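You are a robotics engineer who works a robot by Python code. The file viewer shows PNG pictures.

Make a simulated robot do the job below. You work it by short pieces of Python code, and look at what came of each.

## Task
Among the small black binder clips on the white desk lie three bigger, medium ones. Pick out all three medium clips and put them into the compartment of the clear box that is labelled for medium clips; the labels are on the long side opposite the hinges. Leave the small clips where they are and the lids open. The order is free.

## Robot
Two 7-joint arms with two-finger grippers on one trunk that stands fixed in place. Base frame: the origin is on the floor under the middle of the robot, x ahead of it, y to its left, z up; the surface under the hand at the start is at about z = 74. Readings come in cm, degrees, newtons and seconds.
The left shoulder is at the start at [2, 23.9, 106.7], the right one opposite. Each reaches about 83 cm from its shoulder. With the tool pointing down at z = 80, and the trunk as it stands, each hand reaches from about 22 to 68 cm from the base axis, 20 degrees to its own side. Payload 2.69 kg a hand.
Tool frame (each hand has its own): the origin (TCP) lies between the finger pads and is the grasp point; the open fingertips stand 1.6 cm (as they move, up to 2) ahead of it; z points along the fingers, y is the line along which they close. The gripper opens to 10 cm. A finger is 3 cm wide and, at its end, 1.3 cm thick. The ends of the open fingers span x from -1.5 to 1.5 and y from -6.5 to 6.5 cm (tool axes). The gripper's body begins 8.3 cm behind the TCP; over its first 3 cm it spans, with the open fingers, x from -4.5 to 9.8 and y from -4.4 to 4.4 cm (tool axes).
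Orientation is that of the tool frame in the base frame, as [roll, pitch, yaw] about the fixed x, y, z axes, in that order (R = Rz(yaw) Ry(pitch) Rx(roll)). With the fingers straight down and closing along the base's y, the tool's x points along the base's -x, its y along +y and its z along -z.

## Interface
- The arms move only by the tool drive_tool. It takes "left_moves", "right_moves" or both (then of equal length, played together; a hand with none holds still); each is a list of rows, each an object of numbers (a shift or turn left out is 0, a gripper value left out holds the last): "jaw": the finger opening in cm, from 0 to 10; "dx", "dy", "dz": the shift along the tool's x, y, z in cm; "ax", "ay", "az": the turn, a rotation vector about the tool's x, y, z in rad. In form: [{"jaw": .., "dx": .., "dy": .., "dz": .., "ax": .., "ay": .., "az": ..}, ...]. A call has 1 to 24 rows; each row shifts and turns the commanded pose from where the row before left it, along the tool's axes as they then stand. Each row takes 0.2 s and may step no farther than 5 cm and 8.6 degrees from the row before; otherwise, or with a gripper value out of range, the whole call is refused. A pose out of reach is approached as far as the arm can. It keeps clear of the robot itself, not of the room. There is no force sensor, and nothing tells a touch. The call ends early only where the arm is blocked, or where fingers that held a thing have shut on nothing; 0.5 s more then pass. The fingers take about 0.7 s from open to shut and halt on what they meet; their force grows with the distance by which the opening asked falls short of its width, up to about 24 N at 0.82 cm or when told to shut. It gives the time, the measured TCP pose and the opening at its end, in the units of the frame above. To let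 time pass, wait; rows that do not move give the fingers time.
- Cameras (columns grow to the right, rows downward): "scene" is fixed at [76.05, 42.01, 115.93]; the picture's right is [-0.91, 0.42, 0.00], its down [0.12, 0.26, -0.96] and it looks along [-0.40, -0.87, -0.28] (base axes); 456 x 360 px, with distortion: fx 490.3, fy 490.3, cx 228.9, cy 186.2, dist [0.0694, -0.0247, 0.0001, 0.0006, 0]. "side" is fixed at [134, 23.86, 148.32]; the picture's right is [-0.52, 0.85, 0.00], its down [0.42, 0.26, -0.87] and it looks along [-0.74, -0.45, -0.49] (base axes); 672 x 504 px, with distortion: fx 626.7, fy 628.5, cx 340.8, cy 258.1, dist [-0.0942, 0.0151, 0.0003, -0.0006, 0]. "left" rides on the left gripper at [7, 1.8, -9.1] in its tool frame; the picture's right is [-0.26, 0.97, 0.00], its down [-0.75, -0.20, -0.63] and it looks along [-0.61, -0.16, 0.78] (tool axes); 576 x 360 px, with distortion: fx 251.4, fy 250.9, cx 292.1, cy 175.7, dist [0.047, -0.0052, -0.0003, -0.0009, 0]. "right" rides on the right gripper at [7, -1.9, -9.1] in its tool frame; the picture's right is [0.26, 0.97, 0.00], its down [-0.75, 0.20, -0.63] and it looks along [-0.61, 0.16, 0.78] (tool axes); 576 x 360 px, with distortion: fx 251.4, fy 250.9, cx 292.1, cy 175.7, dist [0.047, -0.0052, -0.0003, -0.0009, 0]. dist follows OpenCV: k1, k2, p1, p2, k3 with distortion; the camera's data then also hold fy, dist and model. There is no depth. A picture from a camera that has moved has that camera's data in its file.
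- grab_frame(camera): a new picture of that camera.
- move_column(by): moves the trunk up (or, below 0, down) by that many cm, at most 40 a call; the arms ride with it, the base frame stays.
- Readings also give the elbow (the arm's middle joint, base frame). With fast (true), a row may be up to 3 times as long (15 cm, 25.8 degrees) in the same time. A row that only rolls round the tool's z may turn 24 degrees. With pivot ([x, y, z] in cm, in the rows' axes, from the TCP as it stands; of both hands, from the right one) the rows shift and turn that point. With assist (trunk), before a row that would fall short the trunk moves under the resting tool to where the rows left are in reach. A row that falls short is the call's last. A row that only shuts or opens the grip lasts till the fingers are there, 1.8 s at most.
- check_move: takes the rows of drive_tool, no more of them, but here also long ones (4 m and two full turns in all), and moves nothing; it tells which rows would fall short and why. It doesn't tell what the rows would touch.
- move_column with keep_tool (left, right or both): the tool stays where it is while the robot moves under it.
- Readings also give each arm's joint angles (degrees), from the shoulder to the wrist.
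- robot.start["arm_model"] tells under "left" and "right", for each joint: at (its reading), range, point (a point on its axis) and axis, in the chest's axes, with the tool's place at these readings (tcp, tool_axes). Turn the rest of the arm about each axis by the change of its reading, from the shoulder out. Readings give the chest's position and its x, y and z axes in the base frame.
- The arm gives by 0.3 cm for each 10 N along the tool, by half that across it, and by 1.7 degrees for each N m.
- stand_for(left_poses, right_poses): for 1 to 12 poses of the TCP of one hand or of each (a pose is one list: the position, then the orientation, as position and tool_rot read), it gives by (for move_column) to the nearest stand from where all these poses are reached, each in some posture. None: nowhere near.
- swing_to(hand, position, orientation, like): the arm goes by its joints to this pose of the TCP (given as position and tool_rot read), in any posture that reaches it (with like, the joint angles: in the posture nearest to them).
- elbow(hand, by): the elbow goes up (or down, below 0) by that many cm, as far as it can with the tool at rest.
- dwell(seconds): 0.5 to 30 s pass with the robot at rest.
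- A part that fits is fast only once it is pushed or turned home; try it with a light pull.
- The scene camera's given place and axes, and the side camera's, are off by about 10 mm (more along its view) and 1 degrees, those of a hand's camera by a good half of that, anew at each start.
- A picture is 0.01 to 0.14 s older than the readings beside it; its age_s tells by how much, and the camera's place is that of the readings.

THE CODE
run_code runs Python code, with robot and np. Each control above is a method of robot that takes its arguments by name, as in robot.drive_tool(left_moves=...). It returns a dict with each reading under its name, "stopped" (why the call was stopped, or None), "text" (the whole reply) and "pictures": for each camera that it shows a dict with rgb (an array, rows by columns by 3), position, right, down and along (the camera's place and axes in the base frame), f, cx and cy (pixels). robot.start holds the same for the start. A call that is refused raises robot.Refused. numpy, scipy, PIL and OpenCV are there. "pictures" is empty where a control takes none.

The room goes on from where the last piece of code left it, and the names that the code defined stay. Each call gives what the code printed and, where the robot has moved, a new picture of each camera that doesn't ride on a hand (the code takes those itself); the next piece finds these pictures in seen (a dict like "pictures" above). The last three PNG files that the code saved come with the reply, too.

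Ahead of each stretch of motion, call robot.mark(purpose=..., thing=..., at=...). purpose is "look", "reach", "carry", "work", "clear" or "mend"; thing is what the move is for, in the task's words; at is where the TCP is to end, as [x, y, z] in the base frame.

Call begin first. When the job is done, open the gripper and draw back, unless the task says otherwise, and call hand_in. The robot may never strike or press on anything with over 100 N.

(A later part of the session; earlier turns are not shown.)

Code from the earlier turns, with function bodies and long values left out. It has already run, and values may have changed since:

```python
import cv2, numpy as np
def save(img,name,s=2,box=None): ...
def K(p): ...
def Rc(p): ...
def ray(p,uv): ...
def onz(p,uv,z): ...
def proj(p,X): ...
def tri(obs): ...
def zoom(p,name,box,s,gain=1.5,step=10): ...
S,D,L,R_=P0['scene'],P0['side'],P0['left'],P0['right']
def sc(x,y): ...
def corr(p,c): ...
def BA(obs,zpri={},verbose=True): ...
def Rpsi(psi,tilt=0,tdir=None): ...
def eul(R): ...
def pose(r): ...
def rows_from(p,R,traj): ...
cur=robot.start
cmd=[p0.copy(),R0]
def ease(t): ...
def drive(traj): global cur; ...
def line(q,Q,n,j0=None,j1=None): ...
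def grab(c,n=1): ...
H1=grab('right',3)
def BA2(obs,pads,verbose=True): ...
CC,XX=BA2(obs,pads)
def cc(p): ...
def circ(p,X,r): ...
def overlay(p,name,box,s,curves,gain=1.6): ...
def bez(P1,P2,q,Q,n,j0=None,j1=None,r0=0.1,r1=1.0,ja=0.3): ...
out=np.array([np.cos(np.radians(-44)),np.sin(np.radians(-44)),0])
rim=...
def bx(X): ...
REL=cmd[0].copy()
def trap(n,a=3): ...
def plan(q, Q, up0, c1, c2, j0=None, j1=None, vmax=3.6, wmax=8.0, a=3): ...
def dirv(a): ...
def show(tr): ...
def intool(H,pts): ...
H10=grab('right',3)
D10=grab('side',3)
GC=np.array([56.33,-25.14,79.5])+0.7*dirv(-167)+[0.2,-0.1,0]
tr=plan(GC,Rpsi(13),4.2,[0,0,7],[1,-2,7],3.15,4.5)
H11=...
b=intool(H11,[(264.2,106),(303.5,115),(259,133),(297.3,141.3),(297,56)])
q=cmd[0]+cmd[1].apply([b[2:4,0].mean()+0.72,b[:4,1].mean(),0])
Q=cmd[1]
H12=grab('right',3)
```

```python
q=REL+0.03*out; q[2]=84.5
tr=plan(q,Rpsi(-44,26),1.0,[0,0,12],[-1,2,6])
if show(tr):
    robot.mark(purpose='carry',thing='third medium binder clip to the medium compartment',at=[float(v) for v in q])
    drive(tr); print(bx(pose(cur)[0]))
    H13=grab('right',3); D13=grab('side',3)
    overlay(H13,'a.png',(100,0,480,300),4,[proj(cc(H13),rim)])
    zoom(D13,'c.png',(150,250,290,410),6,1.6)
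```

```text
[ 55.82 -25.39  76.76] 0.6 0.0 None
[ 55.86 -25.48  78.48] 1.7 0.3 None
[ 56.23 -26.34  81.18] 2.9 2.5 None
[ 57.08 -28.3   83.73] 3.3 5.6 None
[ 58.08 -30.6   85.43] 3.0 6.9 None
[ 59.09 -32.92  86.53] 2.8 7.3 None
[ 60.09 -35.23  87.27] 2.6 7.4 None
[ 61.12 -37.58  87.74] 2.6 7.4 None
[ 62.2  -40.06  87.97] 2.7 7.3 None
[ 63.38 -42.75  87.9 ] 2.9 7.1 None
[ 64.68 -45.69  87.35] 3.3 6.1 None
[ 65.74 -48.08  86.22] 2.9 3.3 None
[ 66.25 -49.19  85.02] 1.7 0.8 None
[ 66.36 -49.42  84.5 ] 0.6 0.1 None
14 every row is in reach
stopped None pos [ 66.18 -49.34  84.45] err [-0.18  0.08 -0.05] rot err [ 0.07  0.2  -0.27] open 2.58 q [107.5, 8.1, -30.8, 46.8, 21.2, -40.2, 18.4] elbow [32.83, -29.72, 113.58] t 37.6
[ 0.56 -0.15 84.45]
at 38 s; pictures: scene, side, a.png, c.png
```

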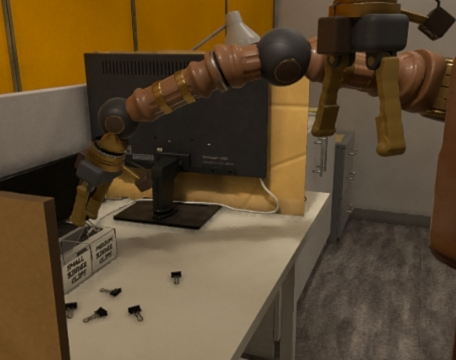

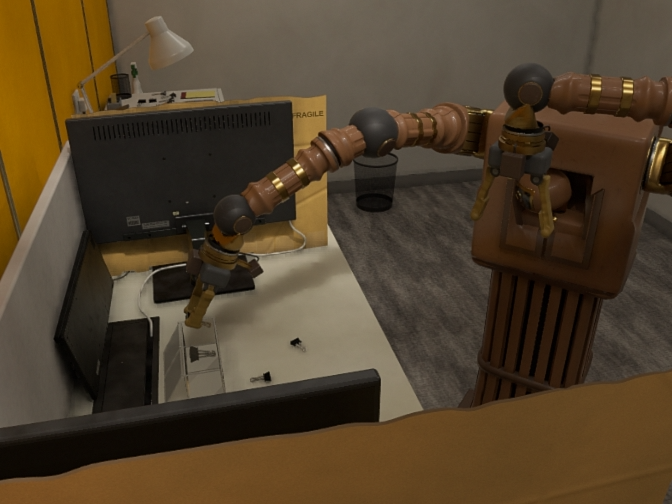

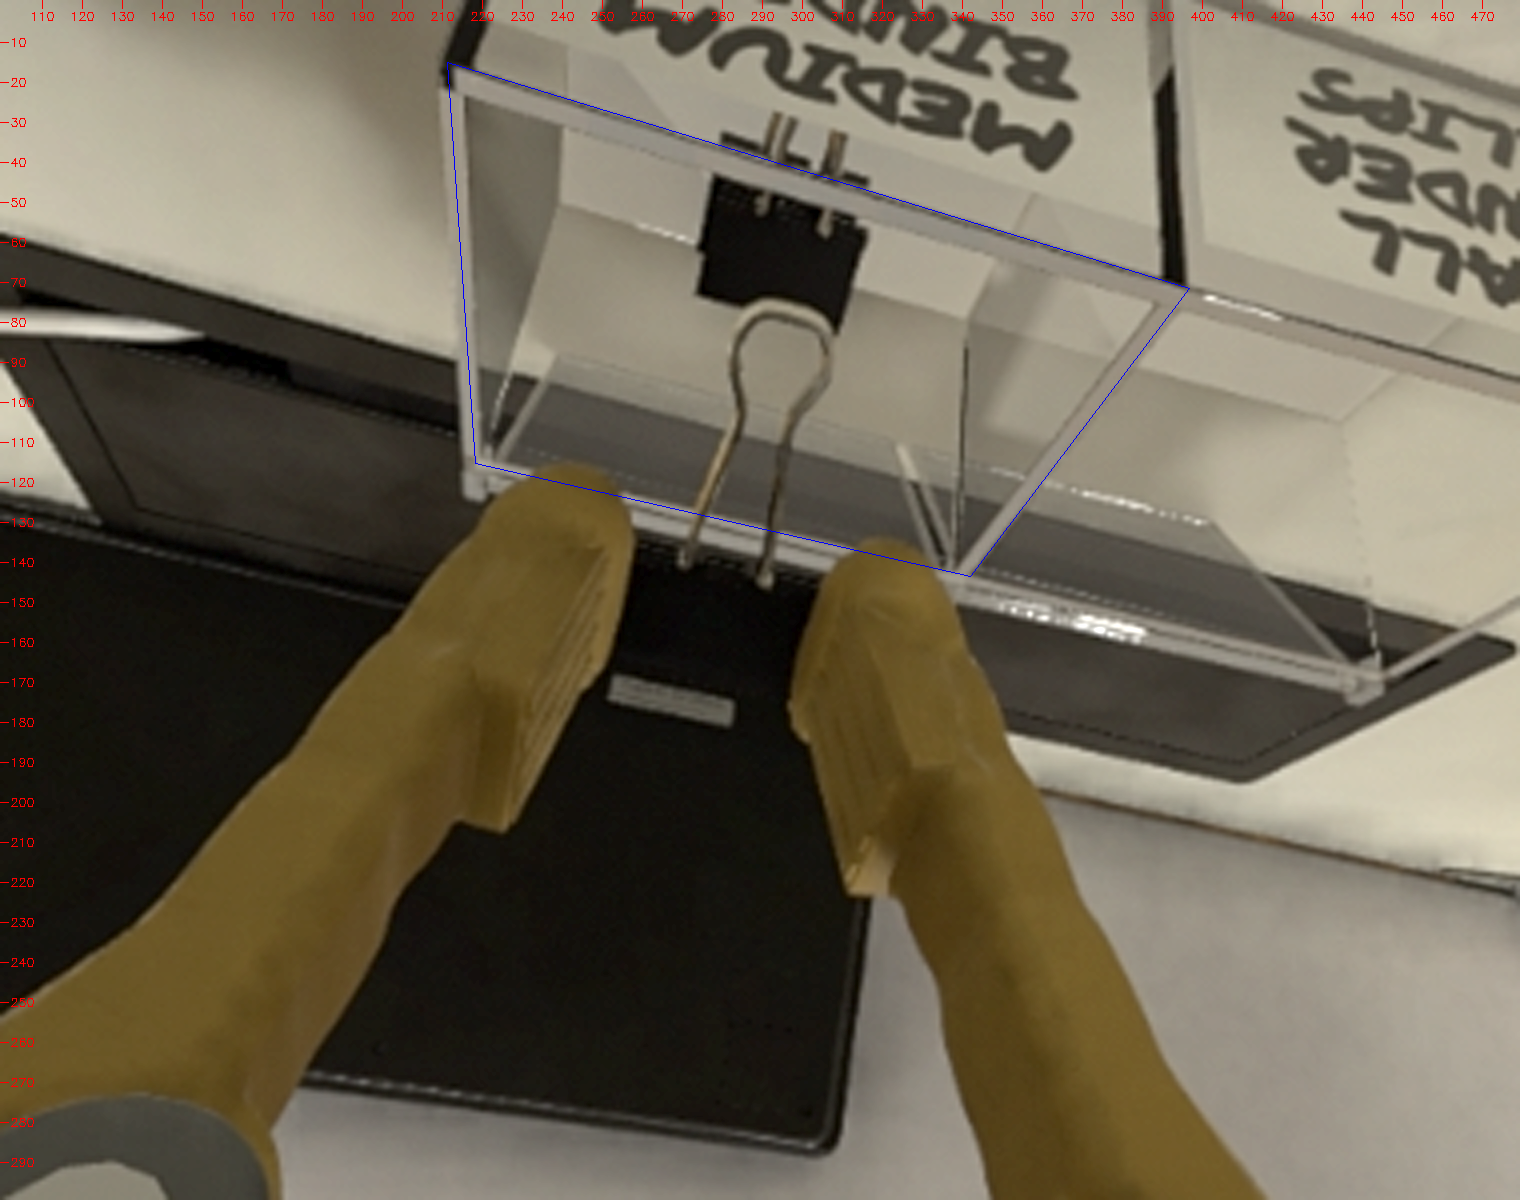

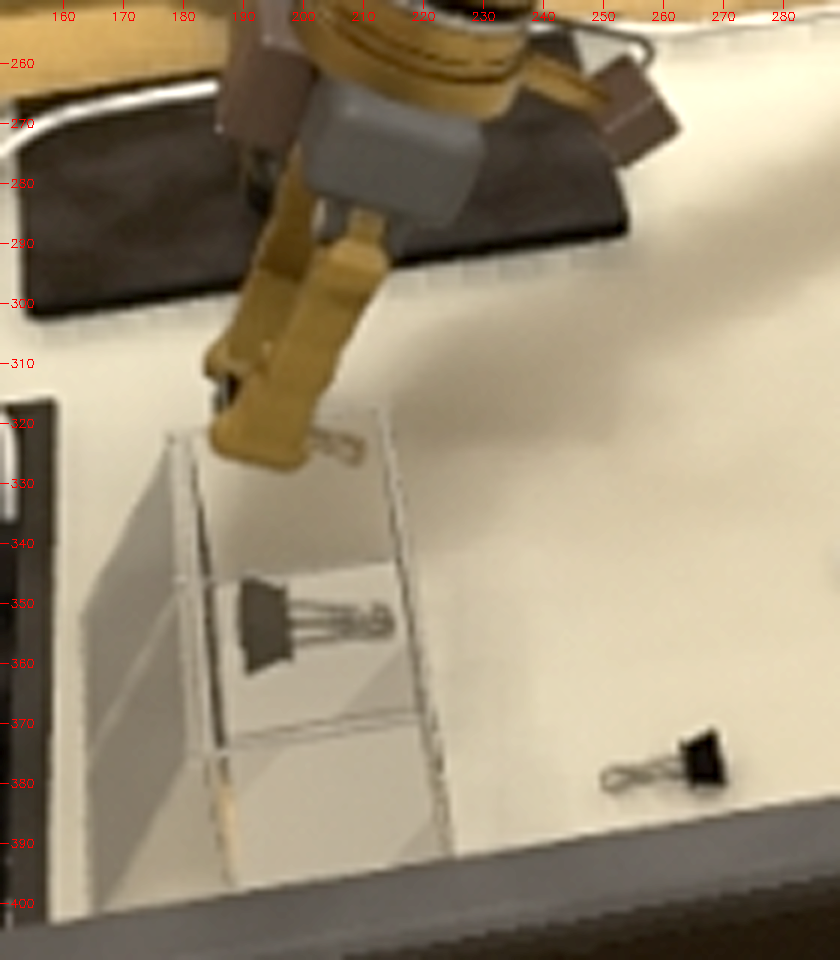

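```python
q=cmd[0].copy(); q[2]=78.9
robot.mark(purpose='carry',thing='third medium binder clip into the medium compartment',at=[float(v) for v in q])
drive(line(q,cmd[1],6)); print(bx(pose(cur)[0]))
if cur['stopped'] is None and abs(pose(cur)[0][2]-q[2])<0.4:
    robot.mark(purpose='clear',thing='third medium binder clip',at=[float(v) for v in q])
    drive([(q,cmd[1],3.3)])
H14=grab('right',3); D14=grab('side',3)
overlay(H14,'a.png',(60,0,520,330),2.5,[proj(cc(H14),rim)])
overlay(D14,'c.png',(150,270,290,410),6,[proj(cc(D14),rim)])
```

```text
stopped None pos [ 66.16 -49.36  78.88] err [-0.2   0.06 -0.02] rot err [ 0.27  0.3  -0.27] open 2.58 q [100.3, 9.3, -29.4, 42.7, 21.7, -37.1, 19.9] elbow [33.61, -30.41, 109.99] t 39.3
[ 0.56 -0.18 78.88]
stopped None pos [ 66.29 -49.45  78.89] err [-0.07 -0.03 -0.01] rot err [ 0.2  0.7 -0. ] open 3.32 q [99.9, 9.5, -29.5, 41.6, 21.7, -38.0, 20.3] elbow [33.59, -30.72, 109.53] t 40.0
at 40 s; pictures: scene, side, a.png, c.png
```

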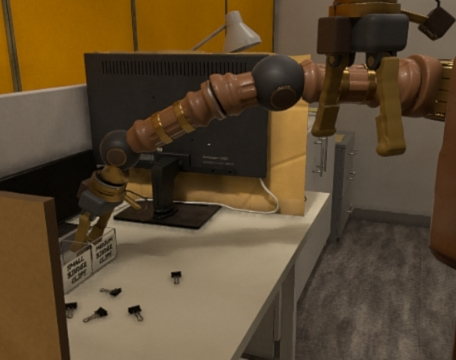

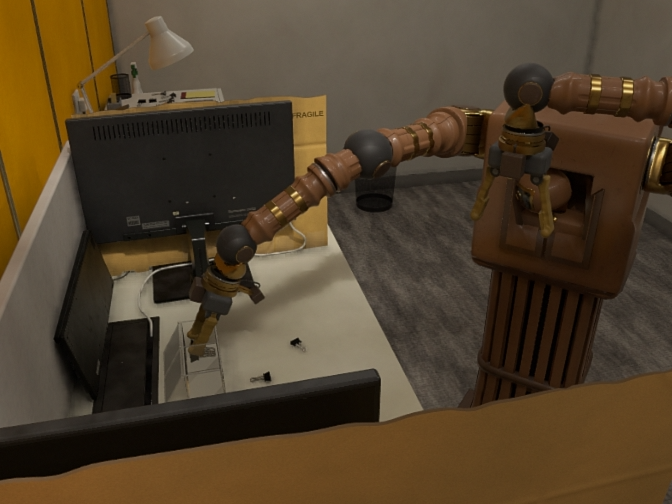

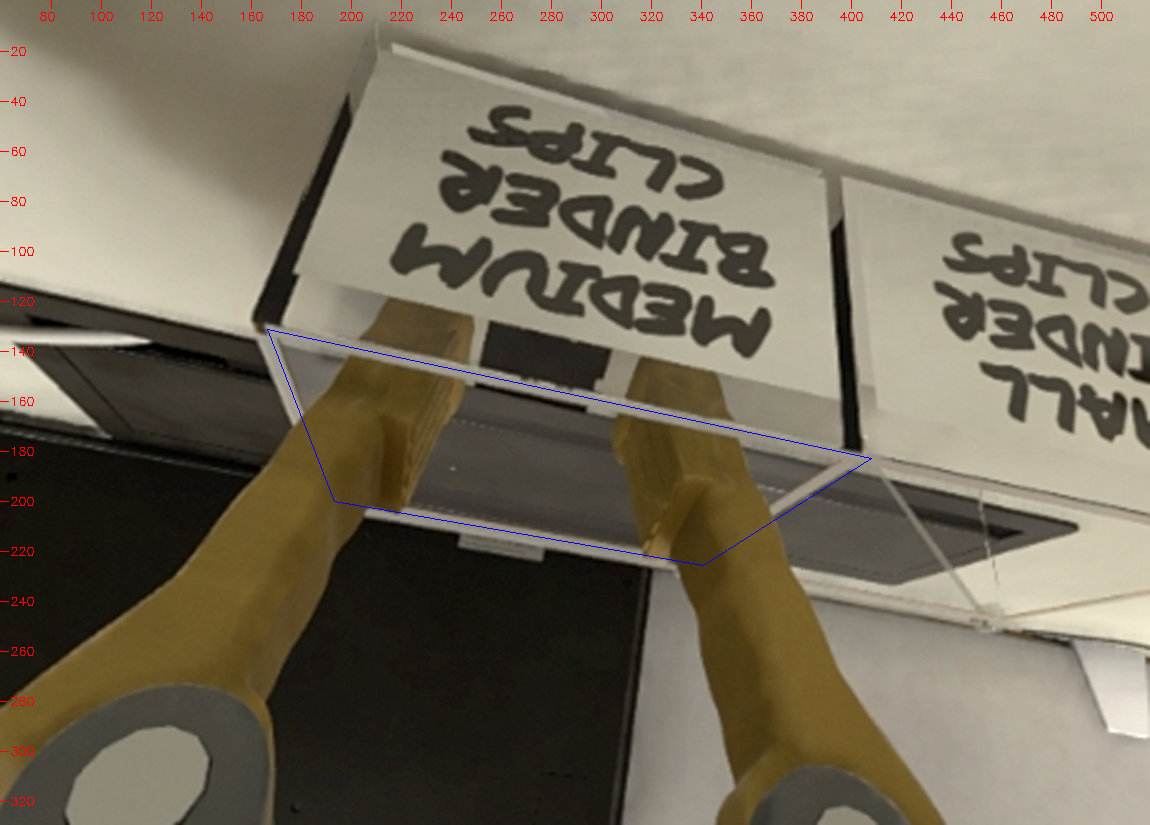

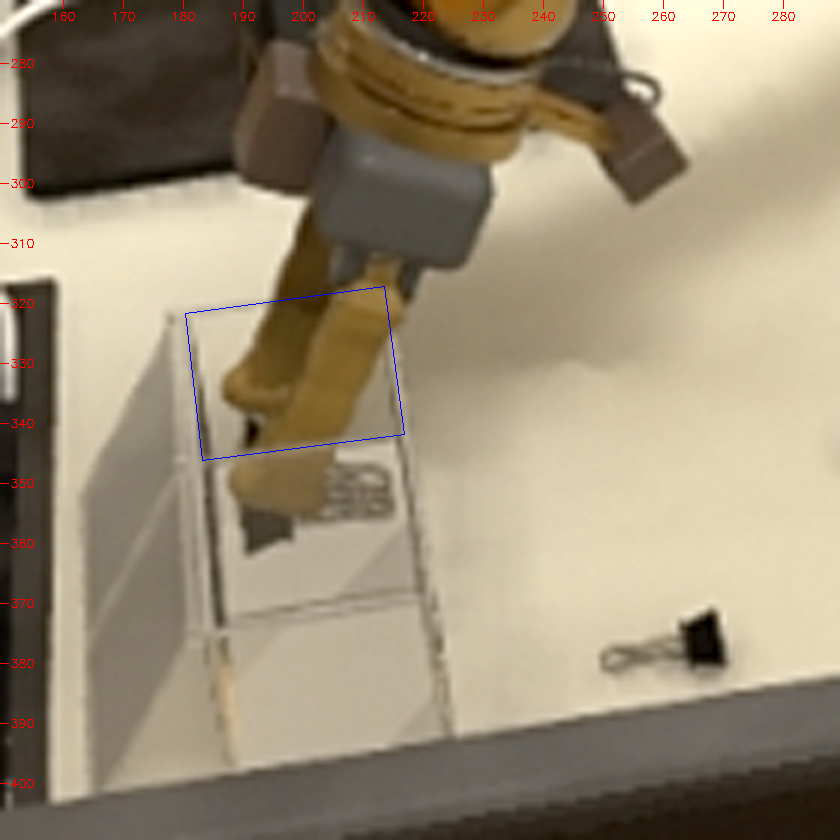

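```python
q=np.array([58.5,-43.5,96.])
tr=plan(q,Rpsi(-44,12),4.0,[0,0,6],[3,-2.5,-3])
n=len(tr)
tr=[(p,R,float(3.3+6.7*np.clip((p[2]-85)/8,0,1))) for p,R,j in tr]
if show(tr):
    robot.mark(purpose='clear',thing='clear box',at=[float(v) for v in q])
    drive(tr)
    H15=grab('right',3); D15=grab('side',3); S15=grab('scene',3)
    zoom(H15,'a.png',(0,0,576,360),2.5,1.6,20)
    overlay(D15,'b.png',(150,290,390,410),6,[proj(cc(D15),rim)])
    overlay(S15,'c.png',(40,200,290,350),5,[proj(cc(S15),rim)]+[circ(S15,XX['s%d'%i],1.5) for i in range(1,6)])
```

```text
[ 66.36 -49.42  79.48] 0.6 0.0 3.3
[ 66.36 -49.42  81.24] 1.8 0.0 3.3
[ 66.29 -49.37  84.16] 2.9 0.2 3.3
[ 65.39 -48.73  87.46] 3.5 2.5 5.363436045128304
[ 63.75 -47.54  90.31] 3.5 4.0 7.744253449439719
[ 61.74 -46.05  92.74] 3.5 4.1 9.784321777185301
[ 59.95 -44.67  94.58] 2.9 2.5 10.0
[ 58.86 -43.8   95.64] 1.8 0.7 10.0
[ 58.5 -43.5  96. ] 0.6 0.0 10.0
9 every row is in reach
stopped None pos [ 58.28 -43.44  95.95] err [-0.22  0.06 -0.05] rot err [-0.02  0.3  -0.1 ] open 9.98 q [129.9, 1.8, -31.4, 67.1, 22.0, -56.3, 13.2] elbow [28.23, -26.7, 125.31] t 42.2
at 42 s; pictures: scene, side, a.png, b.png, c.png
```

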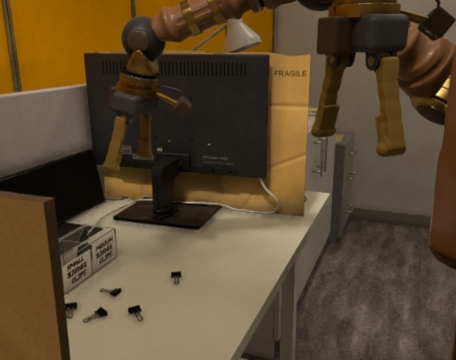

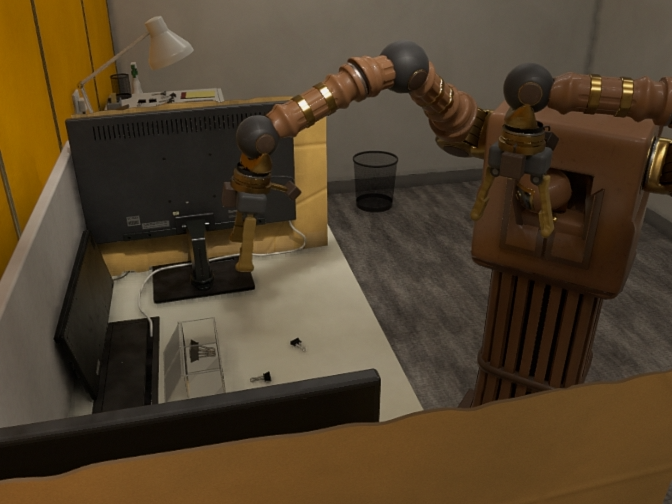

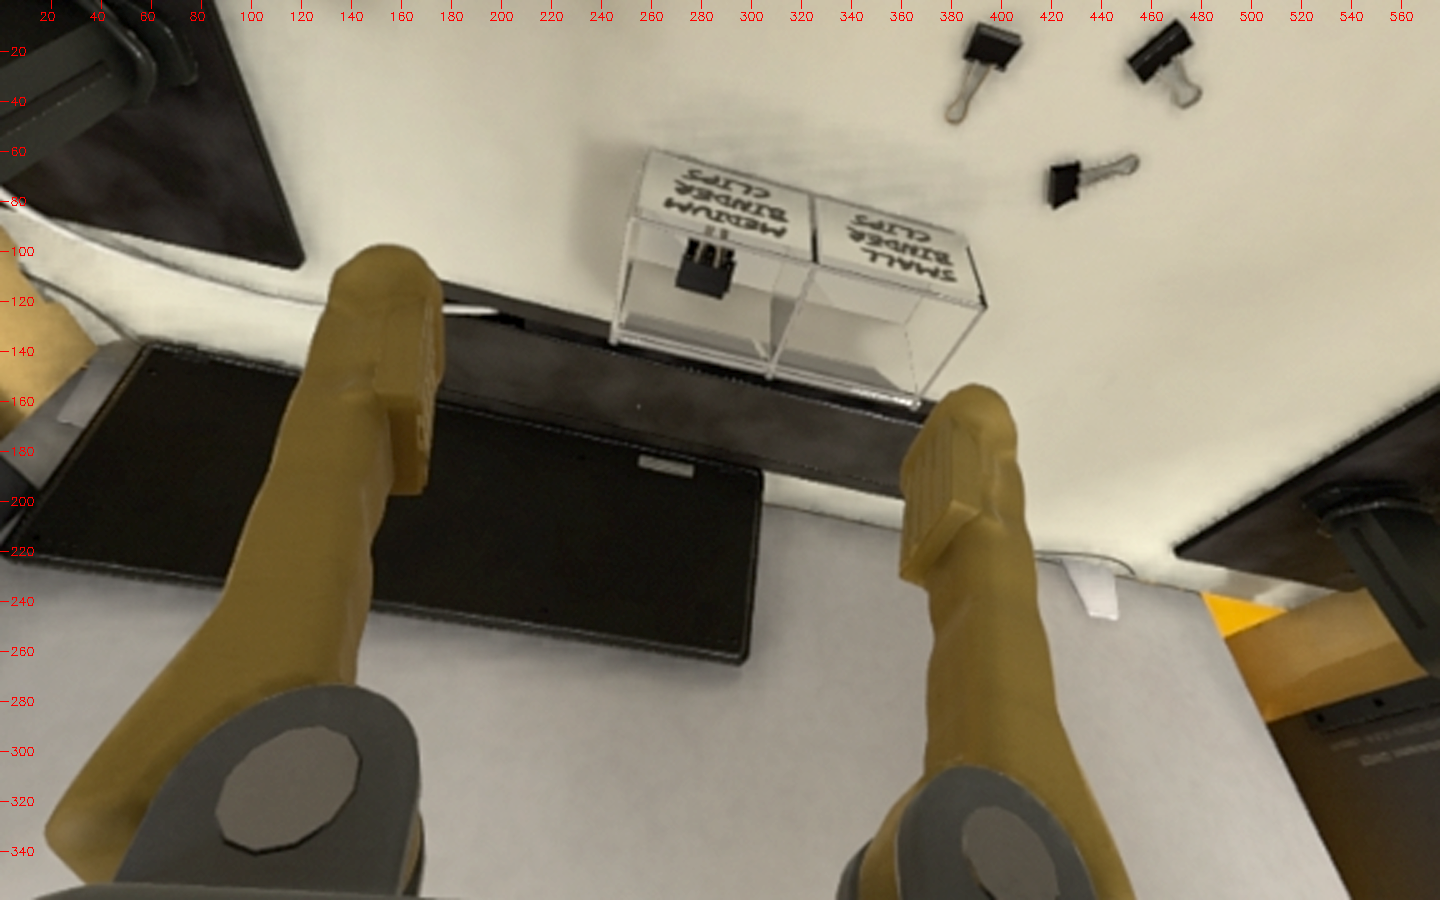

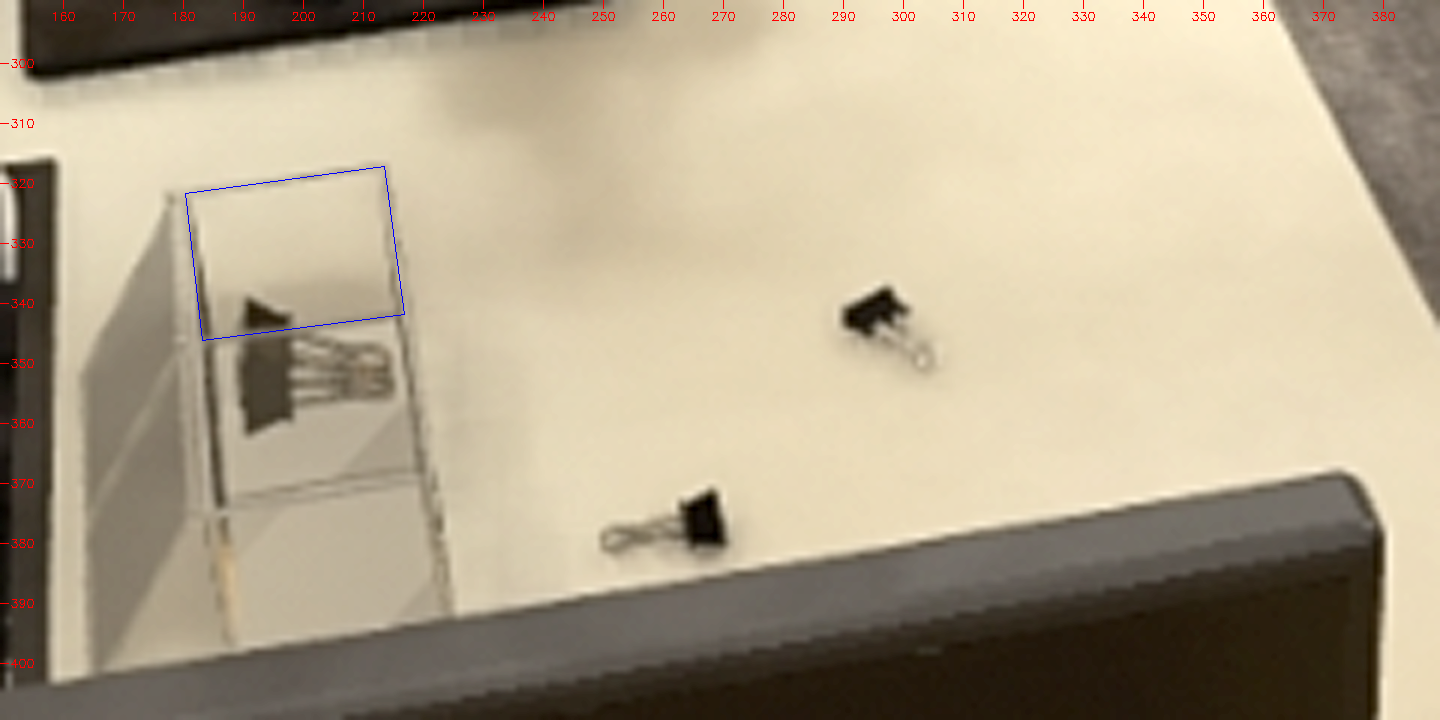

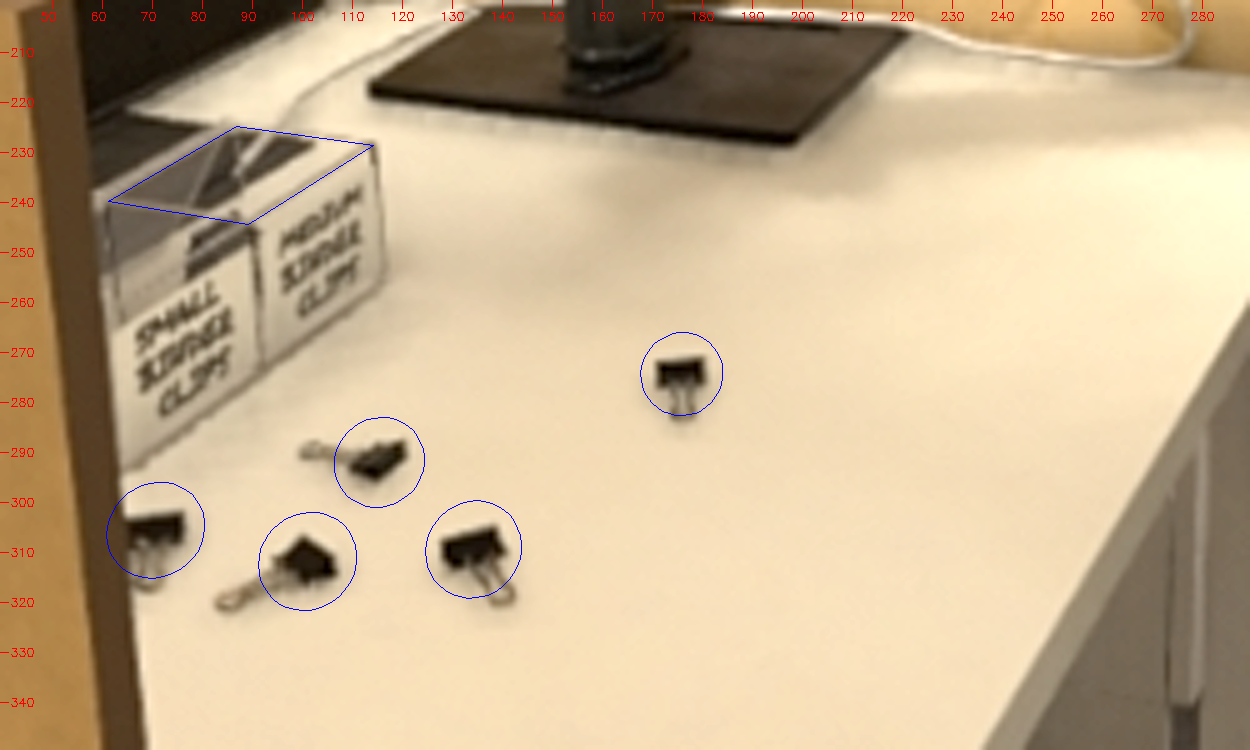

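```python
for k,p,a,b in [('s1',H1,(469,120.5),(493,130)),('s2',H15,(391,8.5),(408.5,13.5)),('s3',R_,(330.5,179.3),(328.7,188)),('s4',H15,(451,23.5),(470,8)),('s5',H15,(419.5,66),(421,83))]:
    print(k,round(np.linalg.norm(onz(cc(p),a,74.9)-onz(cc(p),b,74.9)),2))
print('top of stack',bx(tri([(cc(H15),(270,114)),(cc(D15),(190.5,339))])[0]))
D16=grab('side',3)
zoom(D16,'b.png',(150,290,390,410),6)
```

```text
s1 1.97
s2 1.86
s3 2.28
s4 1.69
s5 2.3
top of stack [ 1.73 -1.53 77.63]
at 42 s; pictures: b.png
```

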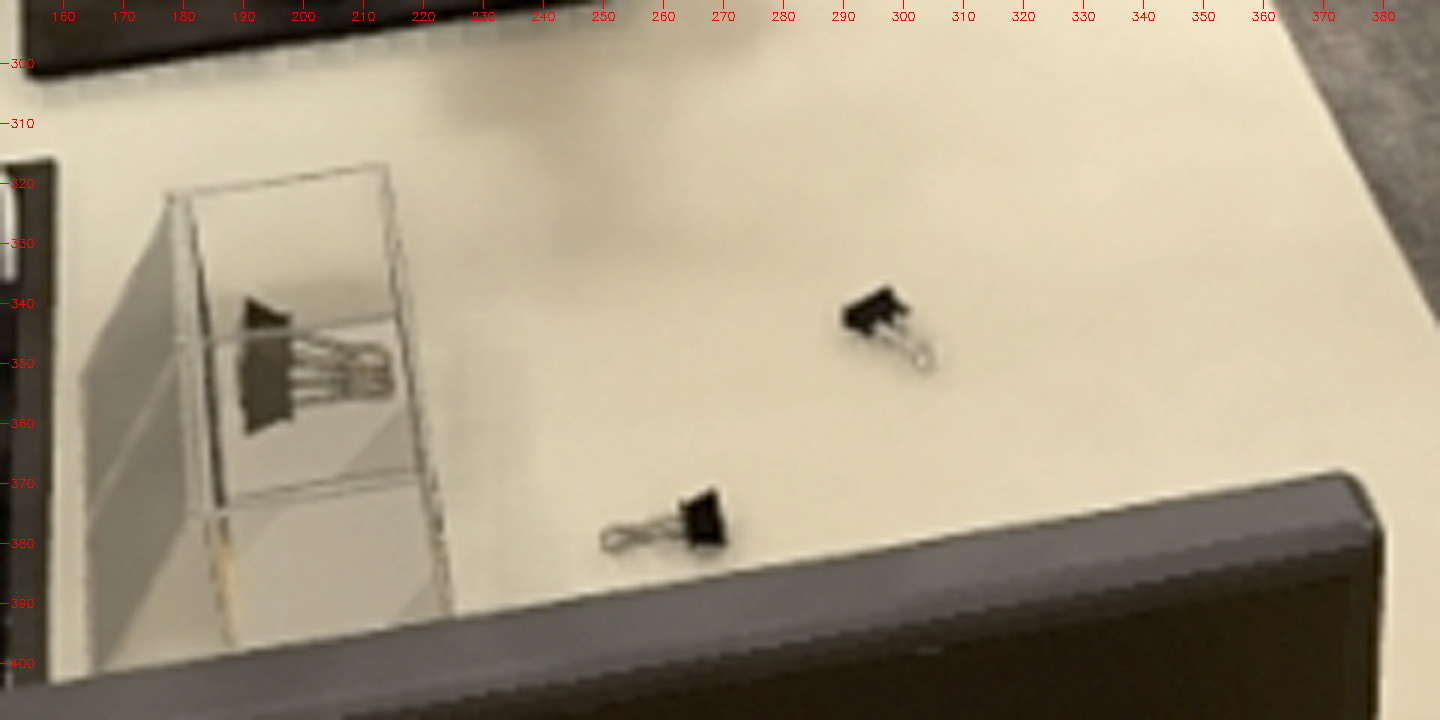

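```python
zoom(H15,'a.png',(370,0,490,95),10,1.6,5)
d=lambda p,a,b,z: round(np.linalg.norm(onz(cc(p),a,z)-onz(cc(p),b,z)),2)
print('s3 width, scene',d(S15,(127.7,307.2),(139,305),74.9),'hand',d(H11,(225.3,173),(219.7,192),74.3))
print('s5 width at mouth',d(H15,(431.3,64),(431,78.7),74.3))
print('handle length s3',d(H11,(222.5,182.5),(254,190),74.3),'s5',d(H15,(431.2,71.5),(455,64),74.3),'medium',d(H11,(284,110.5),(297,55),74.3))
```

```text
s3 width, scene 1.8 hand 2.05
s5 width at mouth 1.93
handle length s3 2.45 s5 2.41 medium 3.23
at 42 s; pictures: a.png
```

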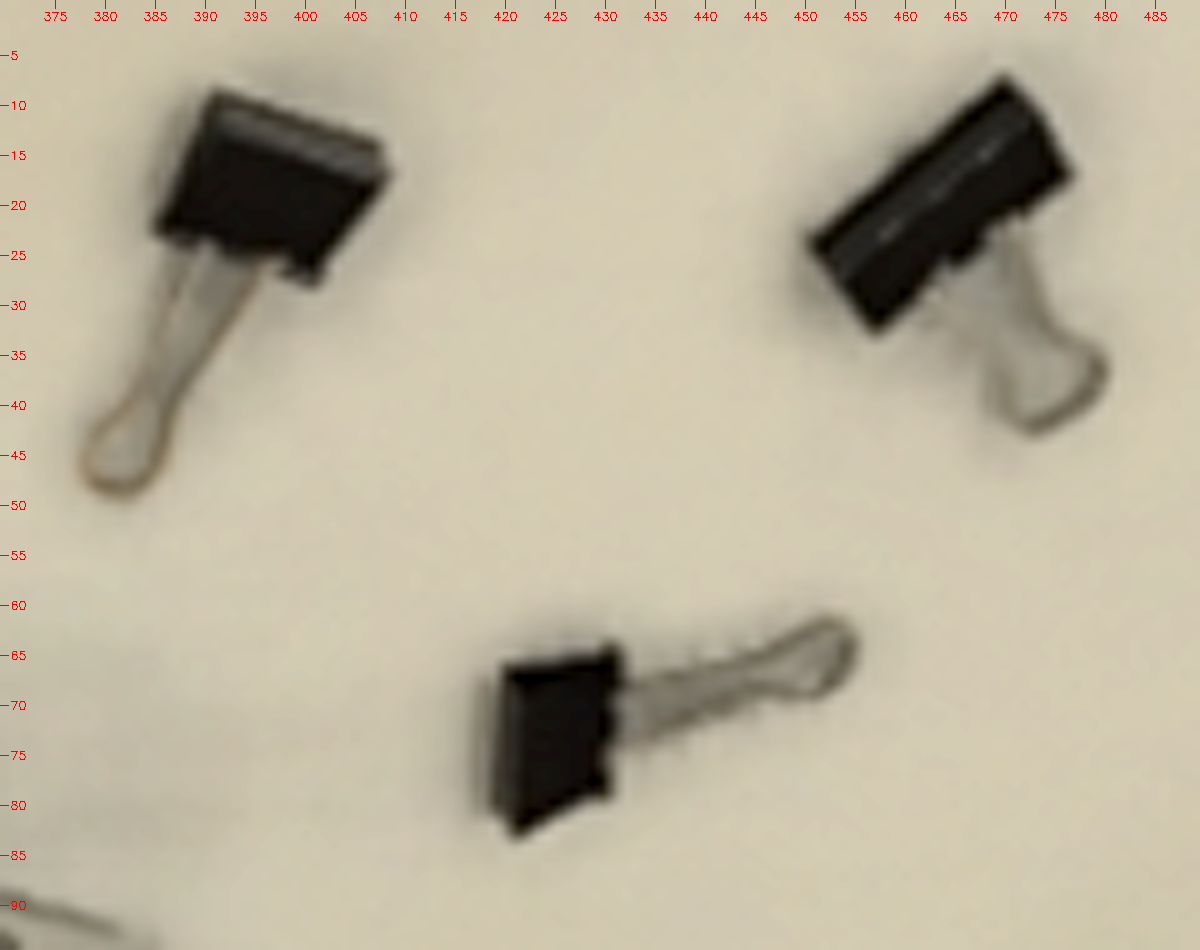

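Request:
hand_in()

```text
Handed in.
```

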